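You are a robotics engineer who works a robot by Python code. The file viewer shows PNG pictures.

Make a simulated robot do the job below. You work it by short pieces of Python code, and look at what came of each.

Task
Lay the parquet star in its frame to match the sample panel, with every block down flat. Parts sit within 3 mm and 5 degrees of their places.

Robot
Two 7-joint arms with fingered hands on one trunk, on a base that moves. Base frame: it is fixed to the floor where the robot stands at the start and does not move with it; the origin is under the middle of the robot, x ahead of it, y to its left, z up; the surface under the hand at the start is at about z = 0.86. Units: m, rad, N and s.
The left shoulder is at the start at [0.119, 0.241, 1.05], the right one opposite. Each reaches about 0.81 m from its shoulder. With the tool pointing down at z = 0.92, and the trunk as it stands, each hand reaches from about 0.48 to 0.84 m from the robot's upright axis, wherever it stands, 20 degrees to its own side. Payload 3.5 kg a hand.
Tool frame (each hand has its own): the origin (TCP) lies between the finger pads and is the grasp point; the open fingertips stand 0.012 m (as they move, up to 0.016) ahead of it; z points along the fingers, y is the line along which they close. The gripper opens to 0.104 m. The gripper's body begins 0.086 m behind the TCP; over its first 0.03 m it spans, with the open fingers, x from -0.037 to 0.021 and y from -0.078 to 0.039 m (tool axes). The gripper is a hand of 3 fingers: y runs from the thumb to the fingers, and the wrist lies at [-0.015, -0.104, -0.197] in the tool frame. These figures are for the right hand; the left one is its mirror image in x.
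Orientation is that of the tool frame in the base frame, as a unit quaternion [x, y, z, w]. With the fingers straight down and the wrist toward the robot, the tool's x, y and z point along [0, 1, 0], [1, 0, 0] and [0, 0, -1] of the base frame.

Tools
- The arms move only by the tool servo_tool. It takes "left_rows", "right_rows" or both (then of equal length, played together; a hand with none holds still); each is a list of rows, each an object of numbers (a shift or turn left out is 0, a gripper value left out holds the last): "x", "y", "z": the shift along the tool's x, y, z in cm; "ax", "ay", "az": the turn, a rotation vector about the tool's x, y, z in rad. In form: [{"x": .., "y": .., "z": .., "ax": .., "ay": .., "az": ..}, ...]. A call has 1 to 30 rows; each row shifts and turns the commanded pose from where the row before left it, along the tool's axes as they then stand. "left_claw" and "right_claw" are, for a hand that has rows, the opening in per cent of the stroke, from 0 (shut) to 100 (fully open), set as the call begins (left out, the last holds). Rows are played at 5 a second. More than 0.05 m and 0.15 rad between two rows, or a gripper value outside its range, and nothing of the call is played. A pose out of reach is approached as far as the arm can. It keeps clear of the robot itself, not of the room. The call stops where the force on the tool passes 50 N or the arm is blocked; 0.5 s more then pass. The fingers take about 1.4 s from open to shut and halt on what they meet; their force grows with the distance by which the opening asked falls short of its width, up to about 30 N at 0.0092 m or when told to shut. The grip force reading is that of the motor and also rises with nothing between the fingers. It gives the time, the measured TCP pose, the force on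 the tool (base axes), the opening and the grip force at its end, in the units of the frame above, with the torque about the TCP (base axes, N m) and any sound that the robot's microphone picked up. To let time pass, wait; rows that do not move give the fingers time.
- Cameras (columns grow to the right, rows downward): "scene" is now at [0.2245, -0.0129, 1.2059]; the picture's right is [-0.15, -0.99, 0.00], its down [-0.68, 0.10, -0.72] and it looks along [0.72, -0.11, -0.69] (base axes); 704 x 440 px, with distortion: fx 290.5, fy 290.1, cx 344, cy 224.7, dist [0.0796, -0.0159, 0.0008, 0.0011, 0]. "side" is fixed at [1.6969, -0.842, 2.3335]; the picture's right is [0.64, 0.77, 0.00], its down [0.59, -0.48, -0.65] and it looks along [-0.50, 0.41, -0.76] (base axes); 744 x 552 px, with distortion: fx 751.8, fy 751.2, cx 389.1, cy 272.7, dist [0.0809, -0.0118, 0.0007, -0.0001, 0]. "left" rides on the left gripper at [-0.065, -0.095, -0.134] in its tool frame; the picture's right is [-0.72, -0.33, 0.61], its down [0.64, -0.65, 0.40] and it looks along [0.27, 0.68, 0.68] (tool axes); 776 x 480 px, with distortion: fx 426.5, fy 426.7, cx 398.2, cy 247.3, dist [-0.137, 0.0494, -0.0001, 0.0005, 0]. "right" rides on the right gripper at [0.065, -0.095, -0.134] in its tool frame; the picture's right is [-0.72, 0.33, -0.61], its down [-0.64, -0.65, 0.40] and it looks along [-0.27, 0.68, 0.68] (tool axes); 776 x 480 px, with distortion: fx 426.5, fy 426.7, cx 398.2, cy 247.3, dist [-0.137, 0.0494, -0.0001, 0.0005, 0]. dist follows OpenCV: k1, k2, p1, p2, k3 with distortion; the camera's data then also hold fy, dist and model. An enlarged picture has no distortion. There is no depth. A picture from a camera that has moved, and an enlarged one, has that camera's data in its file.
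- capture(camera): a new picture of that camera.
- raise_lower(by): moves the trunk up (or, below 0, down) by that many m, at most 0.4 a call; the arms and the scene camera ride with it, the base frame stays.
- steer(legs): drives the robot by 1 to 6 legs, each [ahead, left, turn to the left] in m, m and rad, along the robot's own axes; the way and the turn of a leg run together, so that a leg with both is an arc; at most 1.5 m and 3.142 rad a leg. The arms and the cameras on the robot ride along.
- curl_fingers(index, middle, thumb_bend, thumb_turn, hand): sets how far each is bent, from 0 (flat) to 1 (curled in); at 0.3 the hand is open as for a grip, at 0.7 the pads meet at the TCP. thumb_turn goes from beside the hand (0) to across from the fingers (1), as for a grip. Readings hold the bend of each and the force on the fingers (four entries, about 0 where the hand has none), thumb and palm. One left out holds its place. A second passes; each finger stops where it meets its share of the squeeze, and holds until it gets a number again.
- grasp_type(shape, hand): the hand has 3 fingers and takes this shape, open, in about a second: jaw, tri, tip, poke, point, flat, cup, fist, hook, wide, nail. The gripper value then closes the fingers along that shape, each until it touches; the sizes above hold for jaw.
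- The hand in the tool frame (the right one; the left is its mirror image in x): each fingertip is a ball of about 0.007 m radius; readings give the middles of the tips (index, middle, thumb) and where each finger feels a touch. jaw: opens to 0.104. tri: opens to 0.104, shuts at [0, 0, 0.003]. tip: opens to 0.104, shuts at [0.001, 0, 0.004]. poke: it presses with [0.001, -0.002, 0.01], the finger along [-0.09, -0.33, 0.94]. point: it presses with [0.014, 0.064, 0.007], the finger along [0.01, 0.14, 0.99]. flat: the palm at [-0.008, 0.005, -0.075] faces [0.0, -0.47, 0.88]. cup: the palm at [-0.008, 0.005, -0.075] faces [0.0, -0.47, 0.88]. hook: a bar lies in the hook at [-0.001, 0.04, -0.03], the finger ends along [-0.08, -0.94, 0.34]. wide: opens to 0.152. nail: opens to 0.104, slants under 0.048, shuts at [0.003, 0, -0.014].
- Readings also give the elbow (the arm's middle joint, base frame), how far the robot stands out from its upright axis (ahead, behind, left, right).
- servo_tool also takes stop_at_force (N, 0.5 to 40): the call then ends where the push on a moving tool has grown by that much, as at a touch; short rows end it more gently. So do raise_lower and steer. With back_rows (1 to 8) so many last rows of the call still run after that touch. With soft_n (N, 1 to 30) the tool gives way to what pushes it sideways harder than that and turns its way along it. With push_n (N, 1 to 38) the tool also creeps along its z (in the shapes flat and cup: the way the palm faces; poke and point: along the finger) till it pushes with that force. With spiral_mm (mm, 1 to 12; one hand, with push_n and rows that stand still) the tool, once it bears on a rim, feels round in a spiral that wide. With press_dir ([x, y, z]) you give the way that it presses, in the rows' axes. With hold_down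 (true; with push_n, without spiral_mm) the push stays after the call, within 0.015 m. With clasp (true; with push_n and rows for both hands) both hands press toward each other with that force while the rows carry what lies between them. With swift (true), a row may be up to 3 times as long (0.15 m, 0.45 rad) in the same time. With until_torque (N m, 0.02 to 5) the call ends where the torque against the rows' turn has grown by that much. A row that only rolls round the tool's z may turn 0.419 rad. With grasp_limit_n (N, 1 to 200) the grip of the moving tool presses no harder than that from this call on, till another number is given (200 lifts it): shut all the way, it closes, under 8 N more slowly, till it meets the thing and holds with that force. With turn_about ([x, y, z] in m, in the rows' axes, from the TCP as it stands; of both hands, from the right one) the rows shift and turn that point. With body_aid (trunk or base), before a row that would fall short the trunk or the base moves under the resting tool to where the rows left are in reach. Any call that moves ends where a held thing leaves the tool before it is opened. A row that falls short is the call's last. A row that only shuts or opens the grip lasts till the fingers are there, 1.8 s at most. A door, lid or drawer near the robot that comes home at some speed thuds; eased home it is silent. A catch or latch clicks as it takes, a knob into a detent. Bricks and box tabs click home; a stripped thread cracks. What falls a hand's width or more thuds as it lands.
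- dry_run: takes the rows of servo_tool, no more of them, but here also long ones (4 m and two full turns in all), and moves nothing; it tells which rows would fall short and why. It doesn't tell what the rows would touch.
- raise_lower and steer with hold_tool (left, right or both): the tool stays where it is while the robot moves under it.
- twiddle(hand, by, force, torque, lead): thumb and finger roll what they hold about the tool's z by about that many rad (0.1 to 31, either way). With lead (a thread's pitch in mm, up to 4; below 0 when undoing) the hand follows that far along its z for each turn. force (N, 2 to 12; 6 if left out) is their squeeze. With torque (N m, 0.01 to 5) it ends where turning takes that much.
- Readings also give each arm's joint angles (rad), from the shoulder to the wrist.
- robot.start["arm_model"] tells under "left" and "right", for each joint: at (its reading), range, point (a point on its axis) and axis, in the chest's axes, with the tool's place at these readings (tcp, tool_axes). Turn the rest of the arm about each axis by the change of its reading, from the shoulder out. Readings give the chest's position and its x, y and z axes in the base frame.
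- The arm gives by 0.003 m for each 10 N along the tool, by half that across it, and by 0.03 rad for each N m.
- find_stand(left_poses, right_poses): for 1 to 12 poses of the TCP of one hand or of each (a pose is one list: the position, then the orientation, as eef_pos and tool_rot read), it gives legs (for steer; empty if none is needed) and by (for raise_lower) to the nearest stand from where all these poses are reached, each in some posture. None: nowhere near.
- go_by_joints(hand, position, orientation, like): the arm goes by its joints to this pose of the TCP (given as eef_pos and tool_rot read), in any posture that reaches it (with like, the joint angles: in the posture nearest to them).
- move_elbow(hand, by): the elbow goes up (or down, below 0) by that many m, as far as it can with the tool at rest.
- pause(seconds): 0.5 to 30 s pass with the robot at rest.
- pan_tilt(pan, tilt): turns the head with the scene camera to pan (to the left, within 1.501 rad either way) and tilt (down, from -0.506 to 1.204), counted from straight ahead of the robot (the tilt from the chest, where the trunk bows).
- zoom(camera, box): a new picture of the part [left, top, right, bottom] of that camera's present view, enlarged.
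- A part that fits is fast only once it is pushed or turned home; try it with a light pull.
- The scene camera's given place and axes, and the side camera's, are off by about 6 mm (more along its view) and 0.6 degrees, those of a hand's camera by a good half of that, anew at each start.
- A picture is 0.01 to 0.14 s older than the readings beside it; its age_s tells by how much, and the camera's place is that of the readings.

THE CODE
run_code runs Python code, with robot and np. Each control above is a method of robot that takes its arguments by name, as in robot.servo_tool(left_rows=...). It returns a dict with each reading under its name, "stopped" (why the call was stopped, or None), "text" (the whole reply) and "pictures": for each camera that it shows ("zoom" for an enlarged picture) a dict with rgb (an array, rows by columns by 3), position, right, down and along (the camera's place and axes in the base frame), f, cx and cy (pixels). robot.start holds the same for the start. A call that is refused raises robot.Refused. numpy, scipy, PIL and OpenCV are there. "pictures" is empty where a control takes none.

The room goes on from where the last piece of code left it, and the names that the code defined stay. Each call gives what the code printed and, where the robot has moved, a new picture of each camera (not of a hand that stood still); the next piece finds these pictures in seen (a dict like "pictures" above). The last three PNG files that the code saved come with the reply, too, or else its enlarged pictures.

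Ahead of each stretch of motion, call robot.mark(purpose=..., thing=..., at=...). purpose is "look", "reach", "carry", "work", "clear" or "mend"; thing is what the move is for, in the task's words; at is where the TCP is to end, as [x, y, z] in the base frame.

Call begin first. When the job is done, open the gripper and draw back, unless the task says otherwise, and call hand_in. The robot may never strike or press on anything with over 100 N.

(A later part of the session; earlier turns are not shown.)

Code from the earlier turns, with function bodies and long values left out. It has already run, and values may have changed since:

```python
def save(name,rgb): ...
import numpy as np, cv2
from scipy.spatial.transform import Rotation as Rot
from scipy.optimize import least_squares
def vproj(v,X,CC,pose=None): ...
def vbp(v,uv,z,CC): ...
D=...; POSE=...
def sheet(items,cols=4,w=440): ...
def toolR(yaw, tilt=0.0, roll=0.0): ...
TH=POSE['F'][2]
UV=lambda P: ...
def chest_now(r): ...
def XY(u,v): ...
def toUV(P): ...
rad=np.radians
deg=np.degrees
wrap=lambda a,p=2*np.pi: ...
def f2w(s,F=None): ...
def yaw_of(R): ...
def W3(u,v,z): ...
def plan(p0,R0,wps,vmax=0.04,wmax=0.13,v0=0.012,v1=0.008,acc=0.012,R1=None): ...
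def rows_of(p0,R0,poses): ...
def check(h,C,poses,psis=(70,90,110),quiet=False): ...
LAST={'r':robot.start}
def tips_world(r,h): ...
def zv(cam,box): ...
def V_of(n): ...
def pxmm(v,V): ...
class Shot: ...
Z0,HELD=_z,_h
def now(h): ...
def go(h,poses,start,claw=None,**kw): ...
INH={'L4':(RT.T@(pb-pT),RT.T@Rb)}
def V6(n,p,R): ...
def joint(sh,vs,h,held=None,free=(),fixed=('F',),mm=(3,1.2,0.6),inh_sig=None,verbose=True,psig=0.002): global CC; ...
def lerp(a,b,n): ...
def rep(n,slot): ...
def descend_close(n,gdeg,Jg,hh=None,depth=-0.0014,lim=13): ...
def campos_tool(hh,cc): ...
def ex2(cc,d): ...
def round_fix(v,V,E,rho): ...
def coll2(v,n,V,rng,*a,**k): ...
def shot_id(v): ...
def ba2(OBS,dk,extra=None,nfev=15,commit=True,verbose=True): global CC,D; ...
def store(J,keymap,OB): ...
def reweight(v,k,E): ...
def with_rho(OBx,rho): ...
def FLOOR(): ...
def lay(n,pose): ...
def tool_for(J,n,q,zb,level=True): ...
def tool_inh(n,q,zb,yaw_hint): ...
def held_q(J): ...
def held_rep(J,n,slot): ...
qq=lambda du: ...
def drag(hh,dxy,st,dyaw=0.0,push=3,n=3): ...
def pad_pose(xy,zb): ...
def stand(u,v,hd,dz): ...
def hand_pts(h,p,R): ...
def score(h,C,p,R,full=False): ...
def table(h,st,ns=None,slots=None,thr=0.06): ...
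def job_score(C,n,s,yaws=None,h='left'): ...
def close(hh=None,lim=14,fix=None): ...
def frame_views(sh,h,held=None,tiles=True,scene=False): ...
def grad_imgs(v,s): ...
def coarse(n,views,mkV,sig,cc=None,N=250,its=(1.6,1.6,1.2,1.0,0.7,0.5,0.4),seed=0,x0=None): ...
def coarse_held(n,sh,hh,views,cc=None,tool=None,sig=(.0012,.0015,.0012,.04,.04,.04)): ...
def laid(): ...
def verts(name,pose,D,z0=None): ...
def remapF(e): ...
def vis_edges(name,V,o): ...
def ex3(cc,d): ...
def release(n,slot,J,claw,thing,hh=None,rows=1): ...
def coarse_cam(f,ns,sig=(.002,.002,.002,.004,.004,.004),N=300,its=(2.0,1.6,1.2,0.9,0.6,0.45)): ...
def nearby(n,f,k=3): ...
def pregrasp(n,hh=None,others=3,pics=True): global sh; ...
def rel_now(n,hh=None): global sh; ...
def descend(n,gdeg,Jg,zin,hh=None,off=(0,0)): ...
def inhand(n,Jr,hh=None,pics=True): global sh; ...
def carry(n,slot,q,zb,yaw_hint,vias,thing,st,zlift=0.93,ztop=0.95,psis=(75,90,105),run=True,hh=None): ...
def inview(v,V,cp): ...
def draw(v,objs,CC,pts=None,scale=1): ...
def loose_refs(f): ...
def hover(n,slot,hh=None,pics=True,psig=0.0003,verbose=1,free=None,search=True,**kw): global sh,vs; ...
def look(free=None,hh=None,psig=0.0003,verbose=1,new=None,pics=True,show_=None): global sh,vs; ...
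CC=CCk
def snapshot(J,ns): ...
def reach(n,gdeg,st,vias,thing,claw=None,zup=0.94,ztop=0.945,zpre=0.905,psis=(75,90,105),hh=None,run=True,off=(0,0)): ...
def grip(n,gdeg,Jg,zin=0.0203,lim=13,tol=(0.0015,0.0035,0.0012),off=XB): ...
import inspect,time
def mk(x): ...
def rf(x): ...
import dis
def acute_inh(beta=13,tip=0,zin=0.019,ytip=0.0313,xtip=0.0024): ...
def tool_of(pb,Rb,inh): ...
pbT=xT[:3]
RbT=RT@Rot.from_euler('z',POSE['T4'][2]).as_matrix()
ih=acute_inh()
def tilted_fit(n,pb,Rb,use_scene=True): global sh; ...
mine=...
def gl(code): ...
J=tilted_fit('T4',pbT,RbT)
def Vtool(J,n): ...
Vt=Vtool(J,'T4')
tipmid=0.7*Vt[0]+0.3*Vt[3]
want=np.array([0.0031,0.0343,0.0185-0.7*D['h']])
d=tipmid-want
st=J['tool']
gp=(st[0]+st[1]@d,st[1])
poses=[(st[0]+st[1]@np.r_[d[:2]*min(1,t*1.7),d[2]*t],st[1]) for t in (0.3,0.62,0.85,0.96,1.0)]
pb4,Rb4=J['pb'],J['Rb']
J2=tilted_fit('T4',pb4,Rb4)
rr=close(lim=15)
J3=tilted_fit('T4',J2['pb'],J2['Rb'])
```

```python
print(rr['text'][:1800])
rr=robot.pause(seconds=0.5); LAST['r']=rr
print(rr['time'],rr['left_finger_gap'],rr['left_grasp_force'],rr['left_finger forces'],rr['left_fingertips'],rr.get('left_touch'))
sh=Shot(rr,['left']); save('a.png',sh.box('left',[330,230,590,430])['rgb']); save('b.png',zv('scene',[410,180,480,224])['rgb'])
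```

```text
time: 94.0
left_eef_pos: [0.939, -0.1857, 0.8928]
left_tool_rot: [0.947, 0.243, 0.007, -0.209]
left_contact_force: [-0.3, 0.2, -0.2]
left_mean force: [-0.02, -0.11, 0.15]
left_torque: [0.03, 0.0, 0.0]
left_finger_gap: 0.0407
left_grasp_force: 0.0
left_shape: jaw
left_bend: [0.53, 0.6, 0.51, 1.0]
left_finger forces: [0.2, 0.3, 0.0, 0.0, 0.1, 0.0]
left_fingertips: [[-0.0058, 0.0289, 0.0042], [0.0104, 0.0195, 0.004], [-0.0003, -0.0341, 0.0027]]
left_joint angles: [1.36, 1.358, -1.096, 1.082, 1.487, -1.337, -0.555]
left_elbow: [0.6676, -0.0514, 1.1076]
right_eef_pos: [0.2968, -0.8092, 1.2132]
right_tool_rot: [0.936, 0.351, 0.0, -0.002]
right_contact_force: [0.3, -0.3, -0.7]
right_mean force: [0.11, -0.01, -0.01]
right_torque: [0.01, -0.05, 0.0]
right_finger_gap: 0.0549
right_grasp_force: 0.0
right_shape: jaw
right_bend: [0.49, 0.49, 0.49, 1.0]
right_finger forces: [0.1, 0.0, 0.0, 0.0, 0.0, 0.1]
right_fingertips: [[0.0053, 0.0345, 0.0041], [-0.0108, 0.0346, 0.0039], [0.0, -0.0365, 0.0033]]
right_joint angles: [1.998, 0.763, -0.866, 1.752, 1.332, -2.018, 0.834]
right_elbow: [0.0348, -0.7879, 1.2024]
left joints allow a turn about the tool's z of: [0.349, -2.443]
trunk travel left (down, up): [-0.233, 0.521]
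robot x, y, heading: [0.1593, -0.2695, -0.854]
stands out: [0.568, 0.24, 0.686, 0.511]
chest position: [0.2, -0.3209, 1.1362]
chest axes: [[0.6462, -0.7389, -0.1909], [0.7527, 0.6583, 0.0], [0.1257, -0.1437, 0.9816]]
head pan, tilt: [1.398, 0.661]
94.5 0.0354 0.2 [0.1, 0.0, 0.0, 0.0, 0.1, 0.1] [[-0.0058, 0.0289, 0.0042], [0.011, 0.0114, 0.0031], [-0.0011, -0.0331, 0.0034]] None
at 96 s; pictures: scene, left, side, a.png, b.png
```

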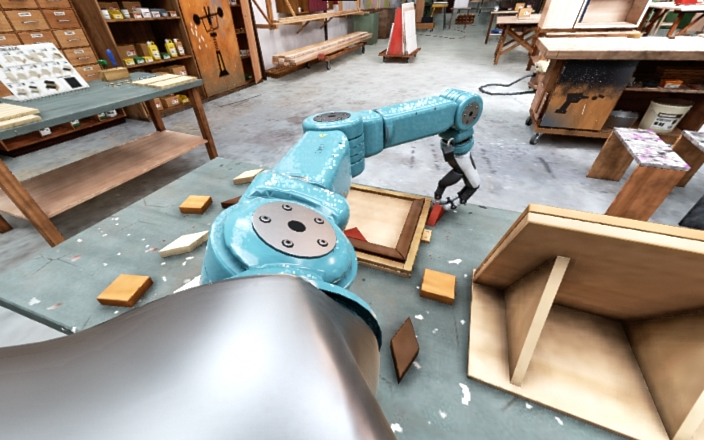

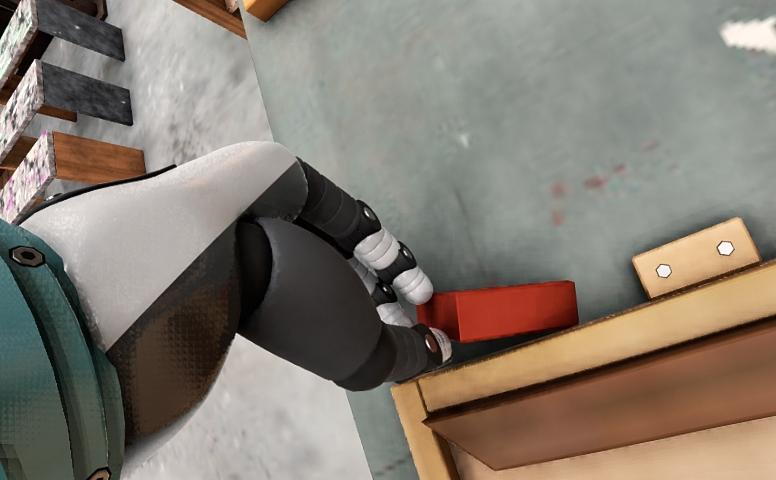

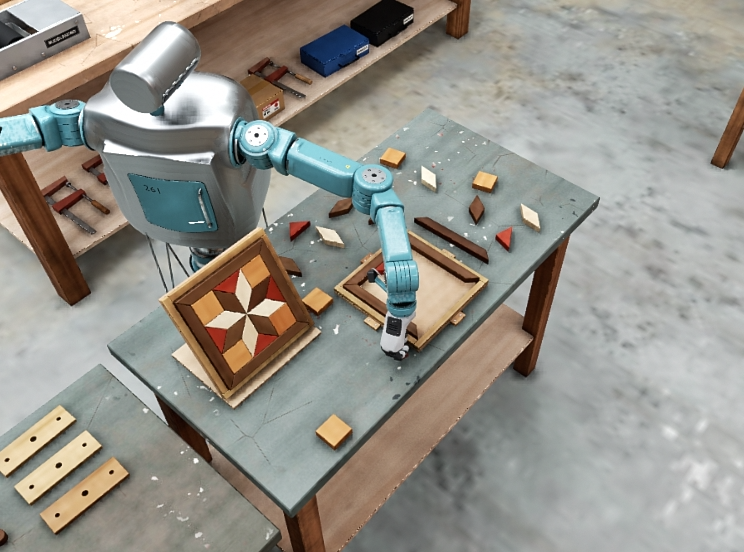

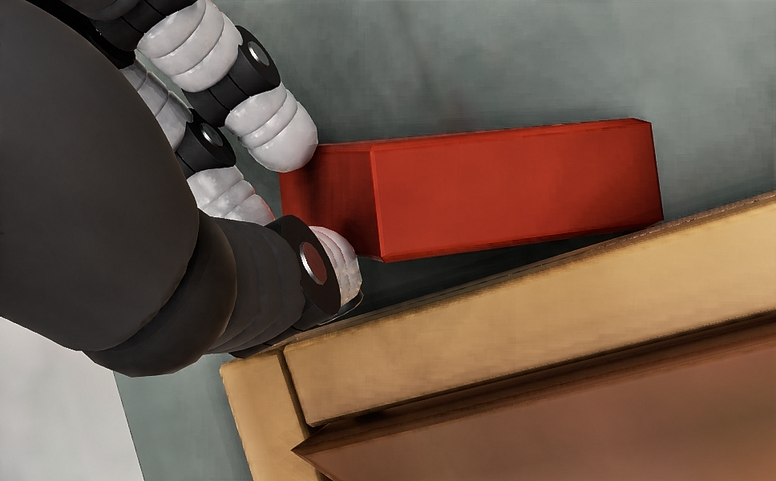

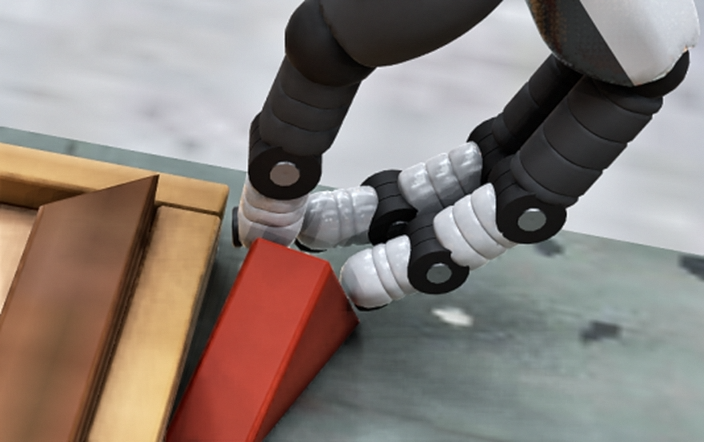

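```python
HELD.pop('T4',None)
vA=sh.box('left',[330,230,590,430]); vB=zv('scene',[405,190,475,234]); vC=zv('side',[360,310,440,377])
save('a.png',vB['rgb']); save('b.png',vC['rgb'])
def stand_pose(x):  # x: centre of the long side on the table (base xy), direction of the long side
    ex=np.array([np.cos(x[2]),np.sin(x[2]),0]); ey=np.array([0,0,1.]); ez=np.cross(ex,ey); Rb=np.c_[ex,ey,ez]
    return np.r_[x[:2],D['zt']]+ey*(0.0129+0.0003)-ez*D['h']/2,Rb
for uv_,z_ in [((372,150),0.8985),((383,260),0.8985),((650,121),0.861),((663,220),0.861),((280,173),0.861)]: print(toUV(vbp(vA,np.array([uv_]),z_,CC)))
rr=LAST['r']; print(toUV(tips_world(rr,'left')))
```

```text
[[ 0.8697 -0.3408  0.8985]]
[[ 0.8745 -0.3235  0.8985]]
[[ 0.8331 -0.331   0.861 ]]
[[ 0.8377 -0.314   0.861 ]]
[[ 0.9077 -0.3465  0.861 ]]
[[ 0.8996 -0.3624  0.877 ]
 [ 0.9098 -0.3426  0.8868]
 [ 0.8838 -0.3079  0.9026]]
at 96 s; pictures: a.png, b.png
```

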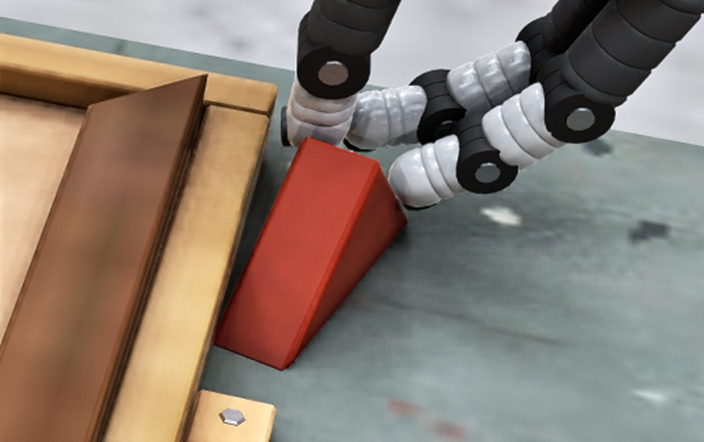

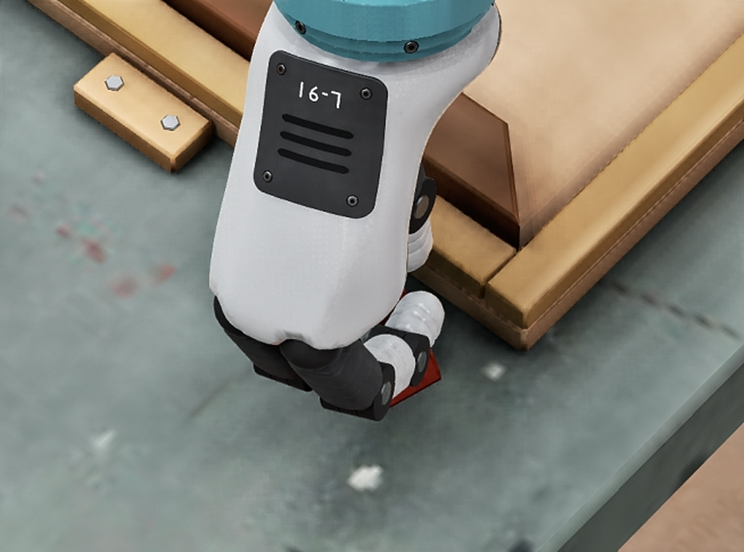

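```python
x0=np.r_[XY(0.872,-0.331),TH+rad(-12)]; Vs=V6('T4',*stand_pose(x0)); print(toUV(Vs))
ob=[(vA,1,(372,150)),(vA,4,(383,260)),(vA,2,(650,121)),(vA,5,(663,220)),(vA,0,(280,173)),(vB,1,(377,162)),(vB,4,(306,138)),(vB,2,(288,369)),(vB,5,(216,345)),(vB,0,(407,222)),(vC,0,(441,377))]
def rf(x):
    V=V6('T4',*stand_pose(x)); return np.concatenate([(vproj(v,V[i],CC)[0]-np.array(uv))/(pxmm(v,V)) for v,i,uv in ob])
s_=least_squares(rf,x0,x_scale=[.001,.001,.02]); xS=s_.x; print(s_.fun.round(1),UV(xS[:2]),deg(xS[2]-TH))
pbS,RbS=stand_pose(xS); VS=V6('T4',pbS,RbS)
def pinch_pose(xS,pitch=13,zth=0.0306,xb=0.0022):
    R=toolR(xS[2]-np.pi/2,rad(pitch))
    if R[2,1]>0: R=toolR(xS[2]-np.pi/2,-rad(pitch))
    mid=np.r_[xS[:2],D['zt']+zth-0.017*np.sin(rad(pitch))]
    return mid-R@np.array([xb,0.0005,0.0035]),R
gP=pinch_pose(xS); st=now('left'); print(toUV(gP[0]),deg(wrap(yaw_of(gP[1])-TH)),toUV(st[0]))
print(robot.dry_run(left_rows=[{}])['text'])
def sd_poly(P,V):
    from scipy.spatial import ConvexHull
    eq=ConvexHull(V).equations; return (np.atleast_2d(P)@eq[:,:3].T+eq[:,3]).max(1)
def tipsAt(gap): y=gap/2+0.007; return np.array([[-0.0058,y,0.004],[0.0105,y,0.004],[0.0003,-y-0.0005,0.0033]])
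L_=lerp(st,(gP[0]+[0,0,0.004],gP[1]),1000); ts=[0.06,0.22,0.44,0.66,0.86,0.98]
poses=[(L_[int(t*1000)-1][0]+np.array([0,0,0.010*np.sin(np.pi*t)**0.6]),L_[int(t*1000)-1][1]) for t in ts]+[(gP[0]+[0,0,0.003],gP[1])]
for p_,R_ in [st]+poses+[gP]:
    T_=p_+tipsAt(0.038)@R_.T; print((sd_poly(T_,VS)*1000).round(1),(sd_poly(T_,V_of('L3'))*1000).round(1),toUV(T_)[:,2])
print([round(float(np.linalg.norm([r_['ax'],r_['ay'],r_['az']])),3) for r_ in rows_of(*st,poses)])
C=chest_now(LAST['r']); print(score('left',C,*gP), score('left',C,W3(0.897,-0.175,0.90),toolR(TH,rad(13))))
```

```text
[[ 0.908  -0.3479  0.8606]
 [ 0.8701 -0.3399  0.8993]
 [ 0.8322 -0.3319  0.8606]
 [ 0.9118 -0.3301  0.8606]
 [ 0.8739 -0.3221  0.8993]
 [ 0.836  -0.3141  0.8606]]
[ -1.7   2.4   0.3   2.6  -1.1  -1.7   1.   -1.3  -1.1   1.2  -1.4  -1.5  -2.4  -0.9   0.9   0.3   0.3   0.4  -5.   -3.1 -10.9   6.4] [[ 0.8732 -0.3303]] -9.651228866496943
[[ 0.8709 -0.3302  0.8906]] -99.65122886649694 [[ 0.8949 -0.3385  0.8911]]
every row is in reach
left fingertips at the last pose, as now bent (base frame): [[0.94, -0.197, 0.881], [0.95, -0.181, 0.887], [0.932, -0.173, 0.894]]
[17.  16.1  8.9] [66.1 61.2 19.4] [0.8765 0.8784 0.8986]
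[17.1 17.5  9.6] [65.8 61.4 18.5] [0.8806 0.8824 0.9022]
[17.3 17.2 11.3] [65.  61.7 16.5] [0.8858 0.8872 0.9061]
[17.3 14.3 13.4] [63.5 62.  17.7] [0.8899 0.8908 0.9082]
[16.9 14.2 15.2] [61.7 61.9 16.7] [0.8911 0.8916 0.9072]
[16.3 15.1 16.4] [59.8 61.5 13.1] [0.8896 0.8898 0.9036]
[15.7 15.6 17.1] [58.5 61.2  9.2] [0.8866 0.8866 0.8993]
[15.6 15.6 17.2] [58.2 61.1  9.1] [0.8839 0.8839 0.8964]
[15.6 15.6 17.2] [58.2 61.1  9.1] [0.8809 0.8809 0.8934]
[0.032, 0.086, 0.118, 0.118, 0.107, 0.064, 0.011]
0.36096686070804296 0.5082912027088562
at 96 s; pictures: scene, side
```

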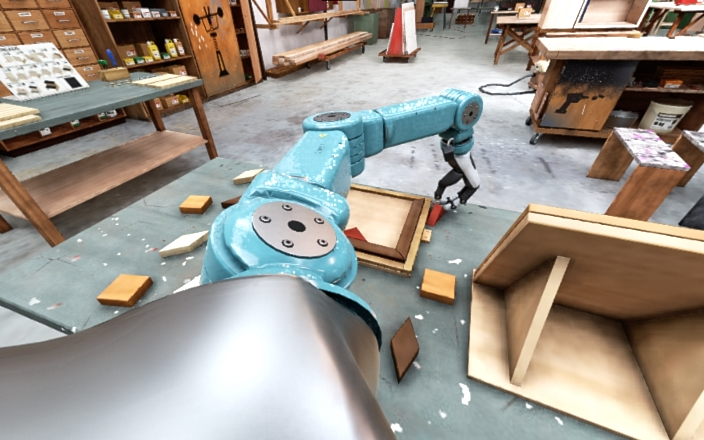

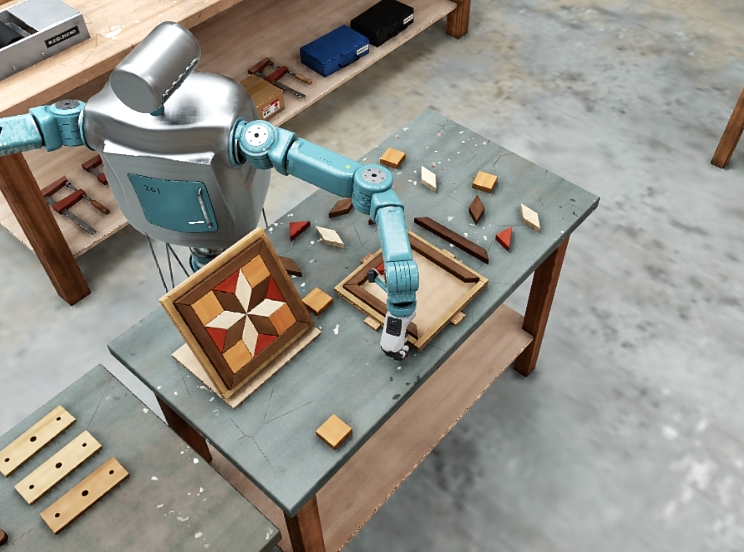

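```python
ob=ob[:-1]
s_=least_squares(rf,x0,x_scale=[.001,.001,.02]); xS=s_.x; print(s_.fun.round(1),UV(xS[:2]),deg(xS[2]-TH))
pbS,RbS=stand_pose(xS); VS=V6('T4',pbS,RbS); gP=pinch_pose(xS)
L_=lerp(st,(gP[0]+[0,0,0.005],gP[1]),1000); ts=[0.04,0.2,0.42,0.65,0.86,0.98]
poses=[(L_[int(t*1000)-1][0]+np.array([0,0,0.011*np.sin(np.pi*t)**0.6]),L_[int(t*1000)-1][1]) for t in ts]+[(gP[0]+[0,0,0.004],gP[1])]
for p_,R_ in [st]+poses+[gP]:
    T_=p_+tipsAt(0.033)@R_.T; print((sd_poly(T_,VS)*1000).round(1),(sd_poly(T_,V_of('L3'))*1000).round(1),toUV(T_)[:,2])
robot.mark(purpose='mend',thing='red triangle standing beside the frame',at=[float(x) for x in gP[0]])
rr=go('left',poses,st,claw=32)
J=tilted_fit('T4',pbS,RbS); print((Vtool(J,'T4')*1000).round(1),toUV(V6('T4',J['pb'],J['Rb'])))
save('a.png',sheet(J['ims'],2,700))
```

```text
[-0.9  0.2 -0.2  0.5  0.2 -0.9  1.  -0.3 -0.9 -2.7  0.1 -0.4 -0.6 -0.4 -0.3  0.6 -0.5 -0.  -1.1 -1.3] [[ 0.8724 -0.332 ]] -13.61356185882482
[11.2 17.   9.5] [63.9 59.1 21.5] [0.8775 0.8794 0.8976]
[11.5 18.5  9.9] [63.8 59.3 21. ] [0.881  0.8828 0.9008]
[12.2 18.8 11.2] [63.1 60.  19.2] [0.8872 0.8886 0.9058]
[13.  16.4 12.7] [61.9 60.6 18.2] [0.8919 0.8928 0.9087]
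[13.4 11.3 13.8] [60.1 60.9 17.7] [0.8934 0.8939 0.9082]
[13.4 12.1 14.5] [58.2 60.8 14. ] [0.8917 0.8919 0.9045]
[13.2 13.1 14.7] [56.9 60.6 13.4] [0.8883 0.8884 0.8999]
[13.2 13.2 14.7] [56.6 60.6 13.4] [0.8854 0.8854 0.8968]
[13.2 13.2 14.7] [56.6 60.6 13.4] [0.8814 0.8814 0.8928]
t 97.5 stop None | uvz [ 0.8703 -0.3303  0.8952] yaw -103.89 tilt [13.09 -0.15] F [0.2, -0.2, 1.0] gap 0.0305 grip 0.1 elb [ 0.648 -0.152  1.112] psi 95 chest z 1.1362
   err uvz mm [0.13 1.43 0.58] deg [ 0.1   0.14 -0.25] tips [[-0.0064, 0.0235, 0.0034], [0.0107, 0.0231, 0.0038], [0.0, -0.0244, 0.0022]] ff [0.0, 0.1, 0.1, 0.0, 0.0, 0.0]
   coarse [-0.9  0.3  2.6] [-0.2 -1.8  0.9] score 13.4
  cam left [ 0.2  0.9 -0.   0.5 -1.5 -0.6];  cam scene [ 0.  -1.5  2.5 -2.  -0.6 -0.1];
   F {'left': (4, 0.03), 'scene': (30, 0.14)}
   L3 {'left': (28, 0.07), 'scene': (17, 0.04)}
   T4 {'left': (30, 0.03), 'scene': (19, 0.06)}
   in-hand change [-0.24 -1.48 -0.83] [ 1.03  0.42 -2.14]
[[ 39.7  15.6  34.4]
 [  1.6   8.3  -4.3]
 [-37.7  17.6  32.7]
 [ 39.2  -2.2  38.2]
 [  1.1  -9.4  -0.4]
 [-38.2  -0.2  36.6]] [[ 0.9077 -0.3466  0.858 ]
 [ 0.8704 -0.3391  0.8973]
 [ 0.832  -0.3304  0.8593]
 [ 0.9116 -0.3288  0.8582]
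 [ 0.8742 -0.3213  0.8976]
 [ 0.8359 -0.3126  0.8595]]
at 98 s; pictures: scene, left, side, a.png
```

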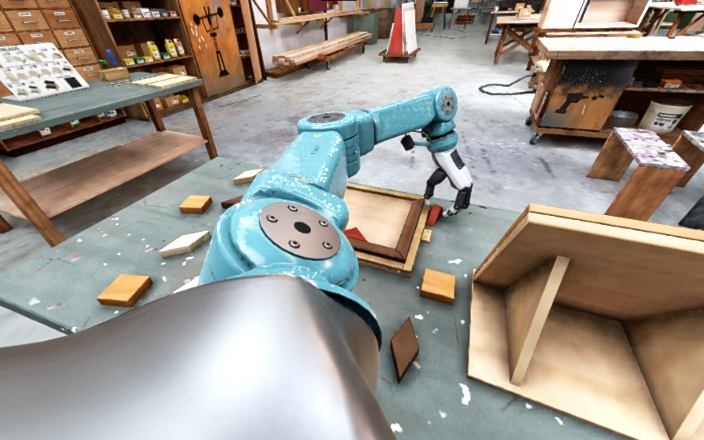

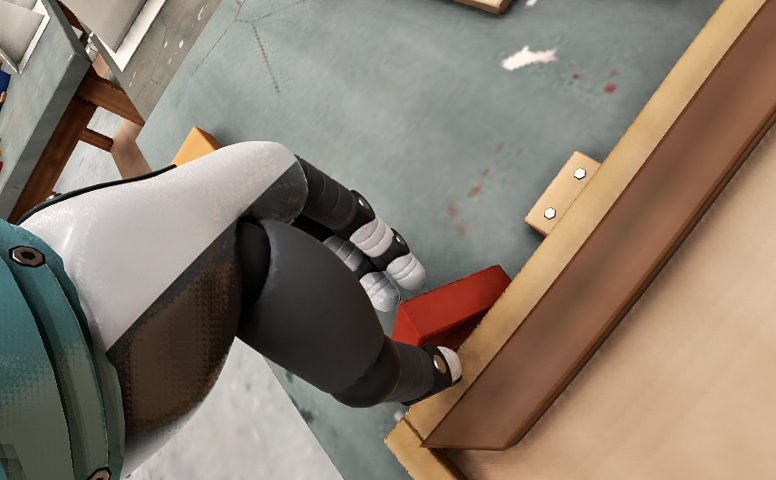

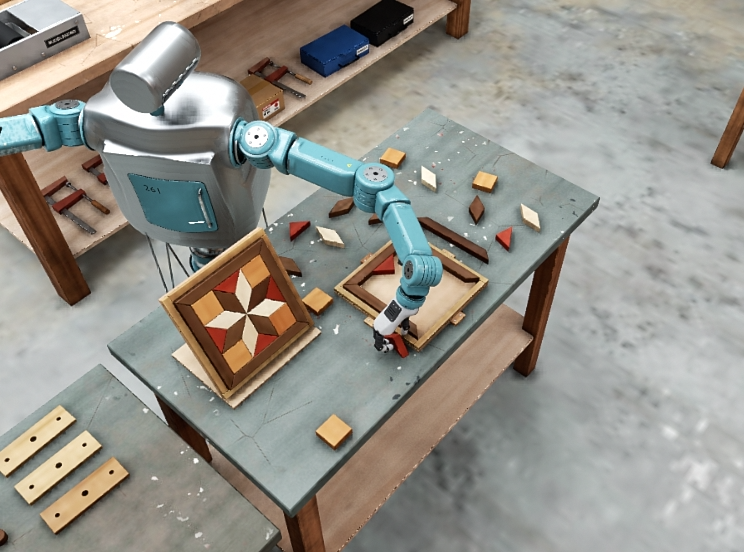

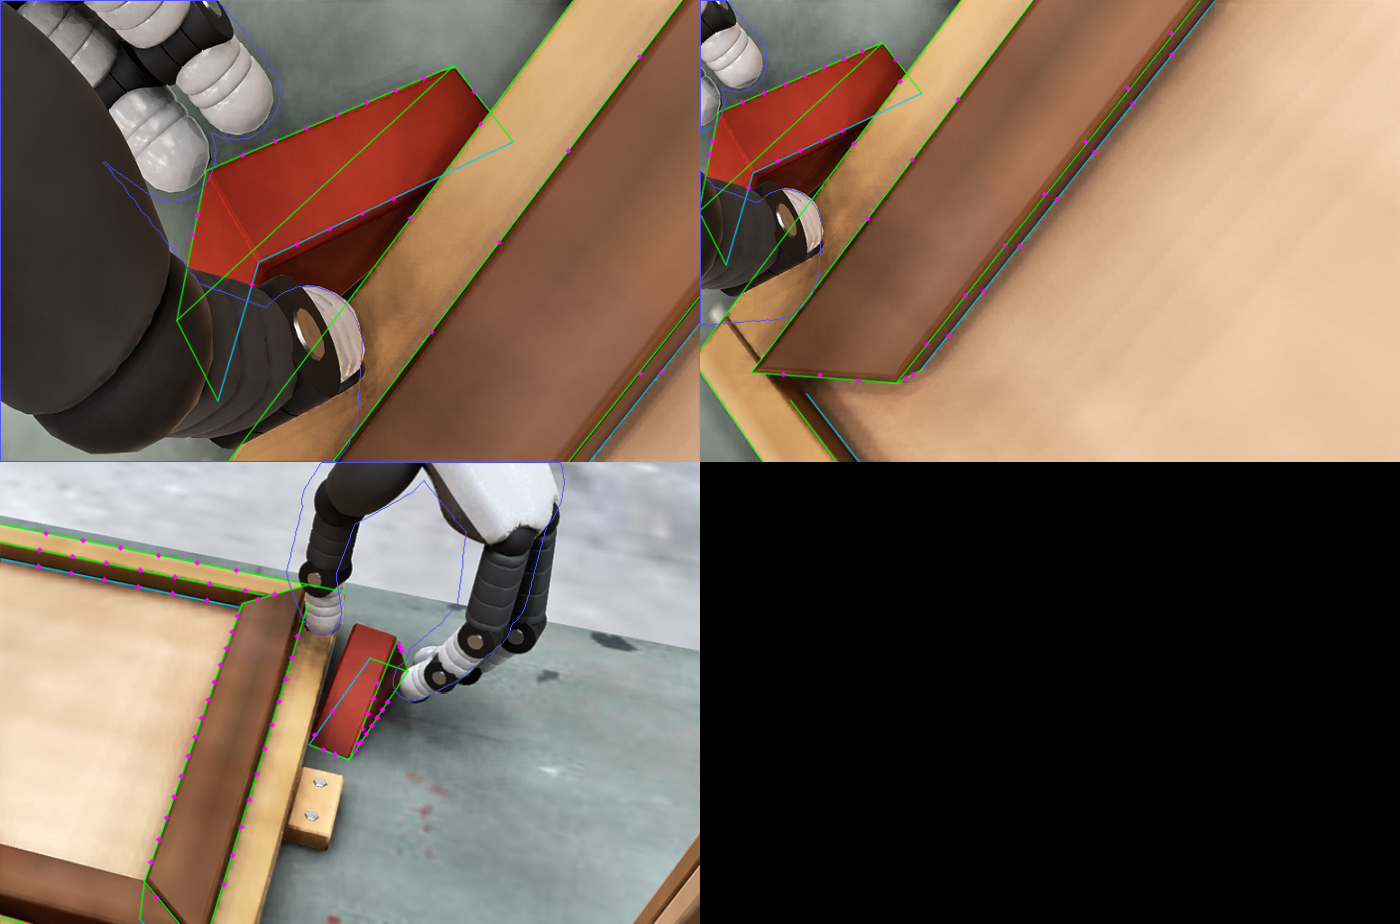

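```python
st=J['tool']; tgt=(st[0]+np.array([0,0,-0.0042])+st[1]@np.array([-0.0007,0,0]),st[1])
rr=go('left',[tgt],st)
rr=close(lim=14)
sh=Shot(rr,['left']); save('a.png',sh.box('left',[330,230,590,430])['rgb']); save('b.png',zv('scene',[405,185,475,229])['rgb'])
```

```text
t 98.0 stop None | uvz [ 0.8678 -0.3309  0.8908] yaw -103.91 tilt [13.11 -0.2 ] F [-1.1, -0.3, 0.0] gap 0.0305 grip 0.0 elb [ 0.648 -0.153  1.107] psi 96 chest z 1.1362
   err uvz mm [-2.52 -1.14 -0.  ] deg [ 0.11  0.08 -0.05] tips [[-0.0064, 0.0235, 0.0034], [0.0107, 0.0231, 0.0038], [0.0, -0.0244, 0.0022]] ff [0.1, 0.1, 0.0, 0.0, 0.1, 0.0]
  closed t 99.1 gap 0.0126 grip 13.8 ff [6.9, 1.4, 0.0, 0.1, 7.5, 0.0] F [-0.7, -1.5, 0.7] 
   tips [[-0.0056, 0.0134, 0.0051], [0.0116, 0.0135, 0.004], [-0.0004, -0.0182, 0.0023]] touch [[-0.0056, 0.0084, 0.0061], [0.0103, 0.0086, 0.0049], [0.0, -0.0134, 0.0016]]
at 99 s; pictures: scene, left, side, a.png, b.png
```

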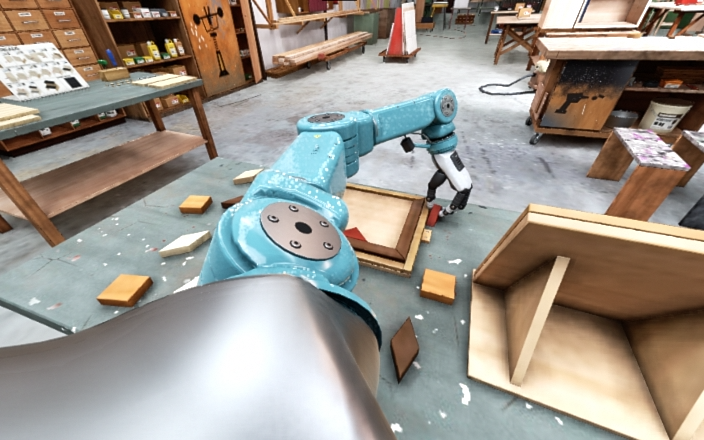

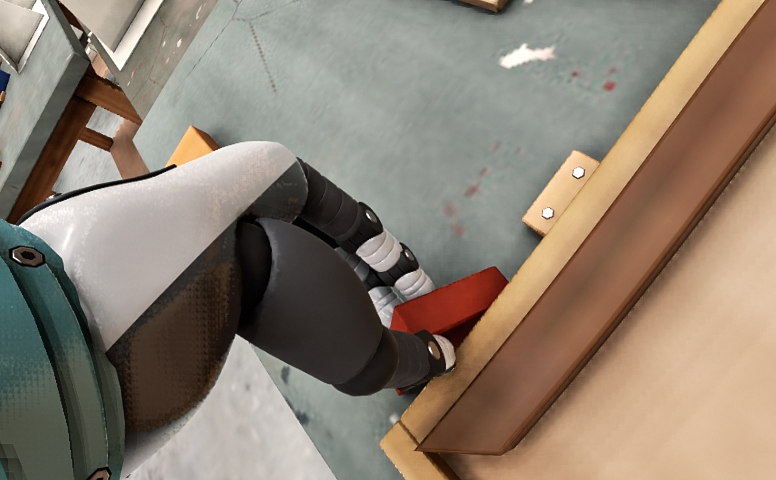

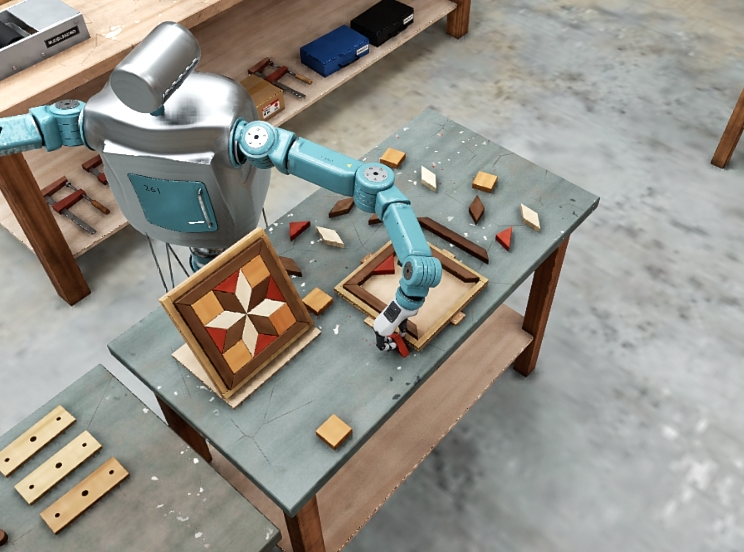

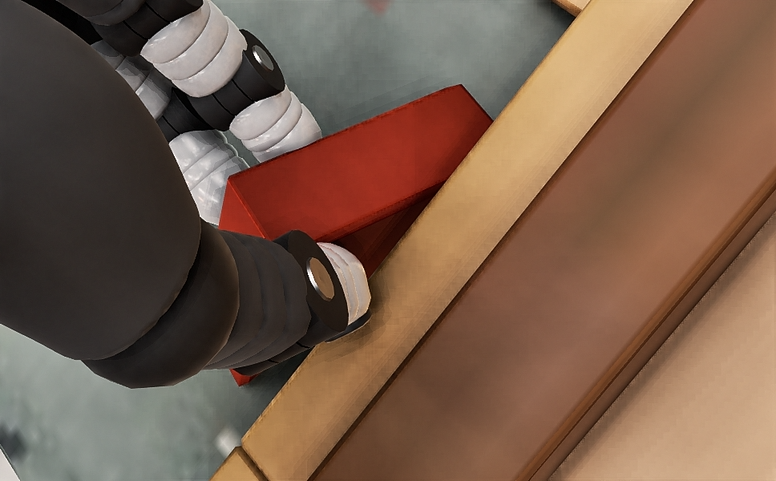

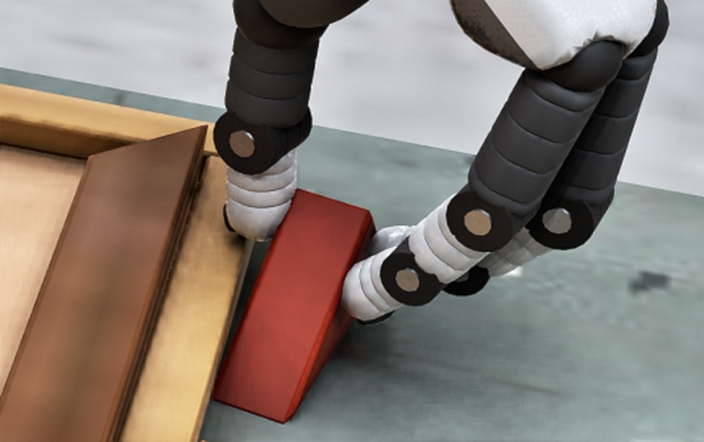

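```python
Fl=np.diag([-1,1,-1.]); pb_,Rb_=J['pb']+J['Rb'][:,2]*D['h'],J['Rb']@Fl
J=tilted_fit('T4',pb_+[0,0,0.001],Rb_,use_scene=False); INH['T4']=J['inh']; print((Vtool(J,'T4')*1000).round(1),toUV(V6('T4',J['pb'],J['Rb'])))
save('a.png',sheet(J['ims'],2,700))
def stand_target(uf,vf,zb):
    c=f2w(np.array([uf,vf,0.])); a=c[2]+np.pi/2   # long side along frame v; 'top' face towards the robot
    ez=np.array([-np.cos(c[2]),-np.sin(c[2]),0]); ey=np.array([0,0,1.]); ex=np.cross(ey,ez)
    return np.r_[c[:2],FLOOR()+zb]+ey*0.0129-ez*D['h']/2,np.c_[ex,ey,ez]
hp=tool_of(*stand_target(0.1085,0,0.016),INH['T4']); print(toUV(hp[0]),deg(wrap(yaw_of(hp[1])-TH)),deg(Rot.from_matrix(toolR(yaw_of(hp[1])).T@hp[1]).as_rotvec()))
st=J['tool']; y0=yaw_of(st[1]); y1=y0+wrap(yaw_of(hp[1])-y0)
wp=[np.r_[st[0][:2]+XY(0,-0.004)-XY(0,0),0.95,y0],np.r_[hp[0][:2],0.95,y1],np.r_[hp[0],y1]]
poses=plan(*st,wp,v0=0.006,v1=0.006,acc=0.010,R1=hp[1]); check('left',chest_now(LAST['r']),poses,psis=(75,90,105))
for p_,R_ in poses: 
    V_=toUV(V6('T4',p_+R_@INH['T4'][0],R_@INH['T4'][1])); print(toUV(p_)[0],round(deg(wrap(yaw_of(R_)-TH))),deg(Rot.from_matrix(toolR(yaw_of(R_)).T@R_).as_rotvec()).round(1),V_[:,2].min().round(4),V_[:,1].max().round(4))
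print(robot.dry_run(left_rows=rows_of(*st,poses))['text'])
```

```text
coarse [-1.7  1.1 -0.1] [-0.5 -0.5 -0.2] score 8.3
  cam left [ 0.8 -0.  -0.7  2.   2.2 -0.4];
   F {'left': (4, 0.03)}
   L3 {'left': (30, 0.04)}
   T4 {'left': (14, 0.1)}
   in-hand change [ 0.5  -1.26 -0.4 ] [-3.99 -1.41 -2.09]
[[-37.8  -0.8  31.3]
 [  2.2 -14.5  -3.5]
 [ 39.4  -5.6  35.7]
 [-36.4  16.6  26.1]
 [  3.6   2.9  -8.7]
 [ 40.7  11.7  30.5]] [[ 0.8318 -0.3139  0.8609]
 [ 0.8721 -0.3182  0.8976]
 [ 0.908  -0.3269  0.8572]
 [ 0.8288 -0.3318  0.8621]
 [ 0.8691 -0.3361  0.8988]
 [ 0.905  -0.3448  0.8584]]
[[ 0.9004 -0.1775  0.9194]] -3.681989764894015 [16.8856  2.2064  0.3275]
19 rows; hand-sample 0.149; reach 0.501..0.539 margin [-1.94 -1.45  0.31] arm clear [0.163 0.163 0.138]
[ 0.8667 -0.331   0.8967] -104 [13.1 -0.3 -0. ] 0.8629 -0.3143
[ 0.8668 -0.3319  0.9119] -104 [13.2 -0.2 -0. ] 0.8782 -0.3151
[ 0.8679 -0.3281  0.9321] -101 [13.3 -0.1 -0. ] 0.8985 -0.3133
[ 0.87   -0.3187  0.9407] -94 [13.5  0.   0. ] 0.9072 -0.3057
[ 0.8724 -0.3079  0.9448] -87 [13.8  0.2  0. ] 0.9115 -0.292
[ 0.8748 -0.297   0.9472] -80 [14.1  0.4  0. ] 0.9141 -0.2763
[ 0.8771 -0.2859  0.9487] -73 [14.3  0.5  0.1] 0.9158 -0.2607
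[ 0.8795 -0.2749  0.9495] -66 [14.6  0.7  0.1] 0.9168 -0.2456
[ 0.8819 -0.2638  0.9499] -59 [14.8  0.9  0.1] 0.9174 -0.2308
[ 0.8843 -0.2527  0.95  ] -52 [15.1  1.   0.1] 0.9176 -0.2165
[ 0.8867 -0.2416  0.9499] -45 [15.3  1.2  0.2] 0.9177 -0.2028
[ 0.889  -0.2305  0.9495] -38 [15.6  1.4  0.2] 0.9175 -0.1896
[ 0.8914 -0.2194  0.9489] -30 [15.8  1.5  0.2] 0.9171 -0.1771
[ 0.8938 -0.2083  0.9479] -23 [16.1  1.7  0.2] 0.9162 -0.1652
[ 0.8962 -0.1972  0.9462] -16 [16.4  1.9  0.3] 0.9147 -0.1541
[ 0.8983 -0.1872  0.9433] -10 [16.6  2.   0.3] 0.912 -0.1446
[ 0.8998 -0.18    0.9378] -5 [16.7  2.1  0.3] 0.9067 -0.1381
[ 0.9004 -0.1775  0.9251] -4 [16.8  2.2  0.3] 0.894 -0.1358
[ 0.9004 -0.1775  0.9194] -4 [16.9  2.2  0.3] 0.8883 -0.1358
every row is in reach
left fingertips at the last pose, as now bent (base frame): [[0.932, -0.03, 0.909], [0.932, -0.013, 0.91], [0.902, -0.027, 0.92]]
at 99 s; pictures: scene, side, a.png
```

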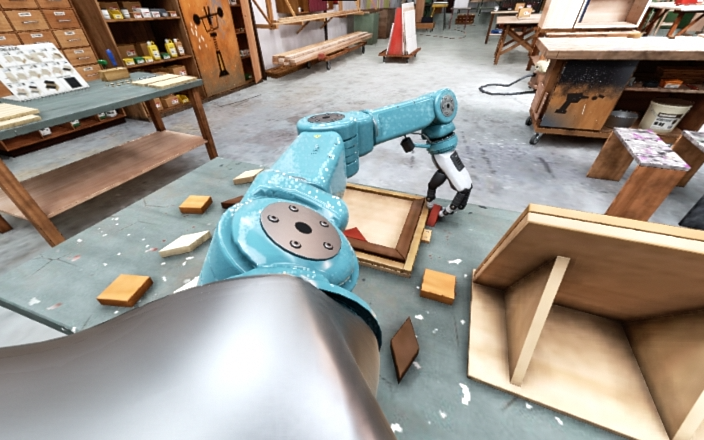

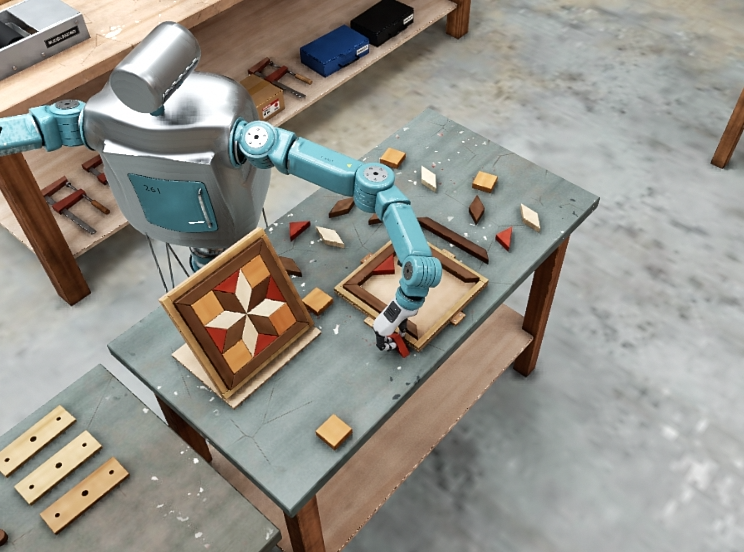

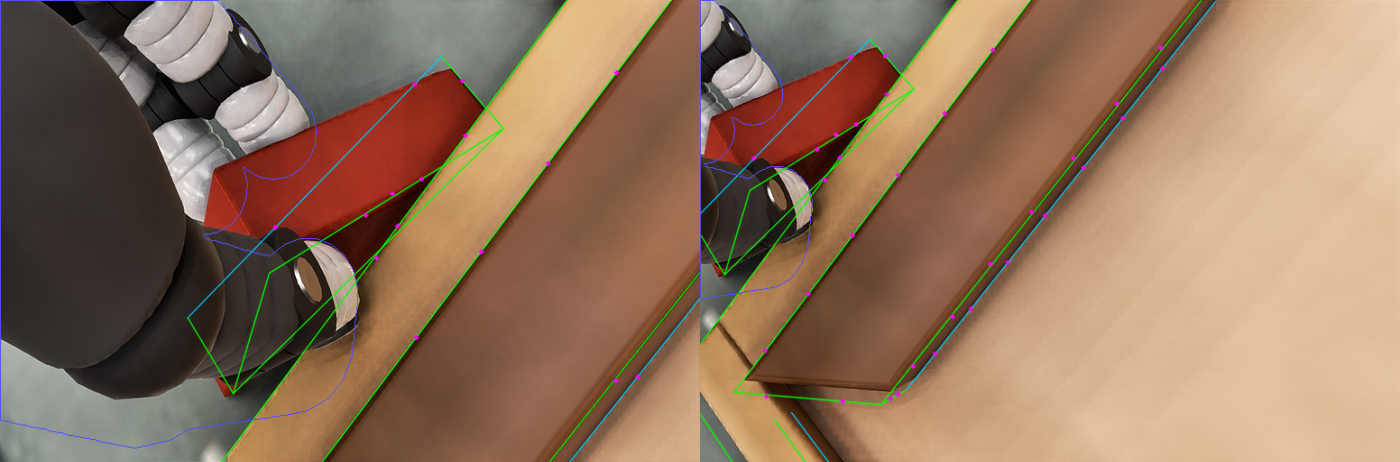

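```python
ANY=set(['T4'])
_vis_flat=vis_edges
def vis_edges(name,V,o):
    if name not in ANY: return _vis_flat(name,V,o)
    n=len(V)//2; c=V.mean(0)
    def vis(ix):
        P=V[list(ix)]; nr=np.cross(P[1]-P[0],P[2]-P[0]); nr/=np.linalg.norm(nr); nr*=np.sign(nr@(P.mean(0)-c)); d=o-P.mean(0); return nr@d/np.linalg.norm(d)>0.02
    top,bot=vis(range(n)),vis(range(n,2*n)); sd=[vis([i,(i+1)%n,n+i]) for i in range(n)]; out=[]
    def add(i,j,a,b):
        if a or b: out.append((i,j,'top' if a and b else 'sil'))
    for i in range(n):
        j=(i+1)%n; add(i,j,top,sd[i]); add(n+i,n+j,bot,sd[i]); add(i,n+i,sd[i],sd[i-1])
    return out
pb_,Rb_=pbS+RbS[:,2]*D['h'],RbS@Fl
def tilted_fit(n,pb,Rb,use_scene=True,use_side=False,fixed=('F','L3'),boxes=([388,240,776,480],),sig=(.0012,.0012,.0012,.015,.015,.02),inh=None):
    global sh
    sh=Shot(LAST['r'],['left']); pT,RT_=sh.tools['left']
    if inh is not None: pb,Rb=pT+RT_@inh[0],RT_@inh[1]
    INH[n]=(RT_.T@(pb-pT),RT_.T@Rb); HELD[n]=V6(n,pb,Rb)
    f=sh.full['left']; coarse_held(n,sh,'left',[f],sig=sig)
    vs=[sh.on('left',V_of(n),margin=1.3)]+[sh.box('left',b) for b in boxes]
    if use_scene: vs.append(sh.on('scene',V_of(n),margin=1.8))
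    if use_side: vs.append(sh.on('side',V_of(n),margin=2.0))
    return joint(sh,vs,'left',held=n,fixed=list(fixed),mm=(2.5,1.2,0.7),inh_sig=[.002,.002,.002,.03,.03,.03],verbose=2)
J=tilted_fit('T4',pb_,Rb_,use_side=True); INH['T4']=J['inh']; print((Vtool(J,'T4')*1000).round(1),toUV(V6('T4',J['pb'],J['Rb'])))
save('a.png',sheet(J['ims'],2,700))
```

```text
coarse [-2.3 -0.4  1.3] [ 0.4 -0.9 -1.2] score 11.8
  cam left [-0.4  2.4 -0.6  0.2 -3.7  1. ];  cam scene [ 1.  -0.7  5.6 -0.5 -1.   0.1];  cam side [-0.   0.   0.  -0.1 -0.1 -0. ];
   F {'left': (4, 0.02), 'scene': (31, 0.11), 'side': (42, 0.12)}
   L3 {'left': (29, 0.02), 'scene': (17, 0.03), 'side': (12, 0.12)}
   T4 {'left': (18, 0.04), 'scene': (17, 0.1), 'side': (16, 0.16)}
   in-hand change [-0.03 -0.84  0.52] [ 0.73 -0.04 -2.1 ]
[[-37.4  -2.   32.9]
 [  1.2 -12.3  -4.5]
 [ 39.8  -6.7  33.9]
 [-36.3  15.8  29.1]
 [  2.4   5.5  -8.2]
 [ 41.   11.1  30.2]] [[ 0.8361 -0.3126  0.8598]
 [ 0.874  -0.3201  0.8985]
 [ 0.9123 -0.3263  0.8599]
 [ 0.8329 -0.3305  0.8595]
 [ 0.8708 -0.338   0.8982]
 [ 0.9091 -0.3442  0.8595]]
at 99 s; pictures: a.png
```

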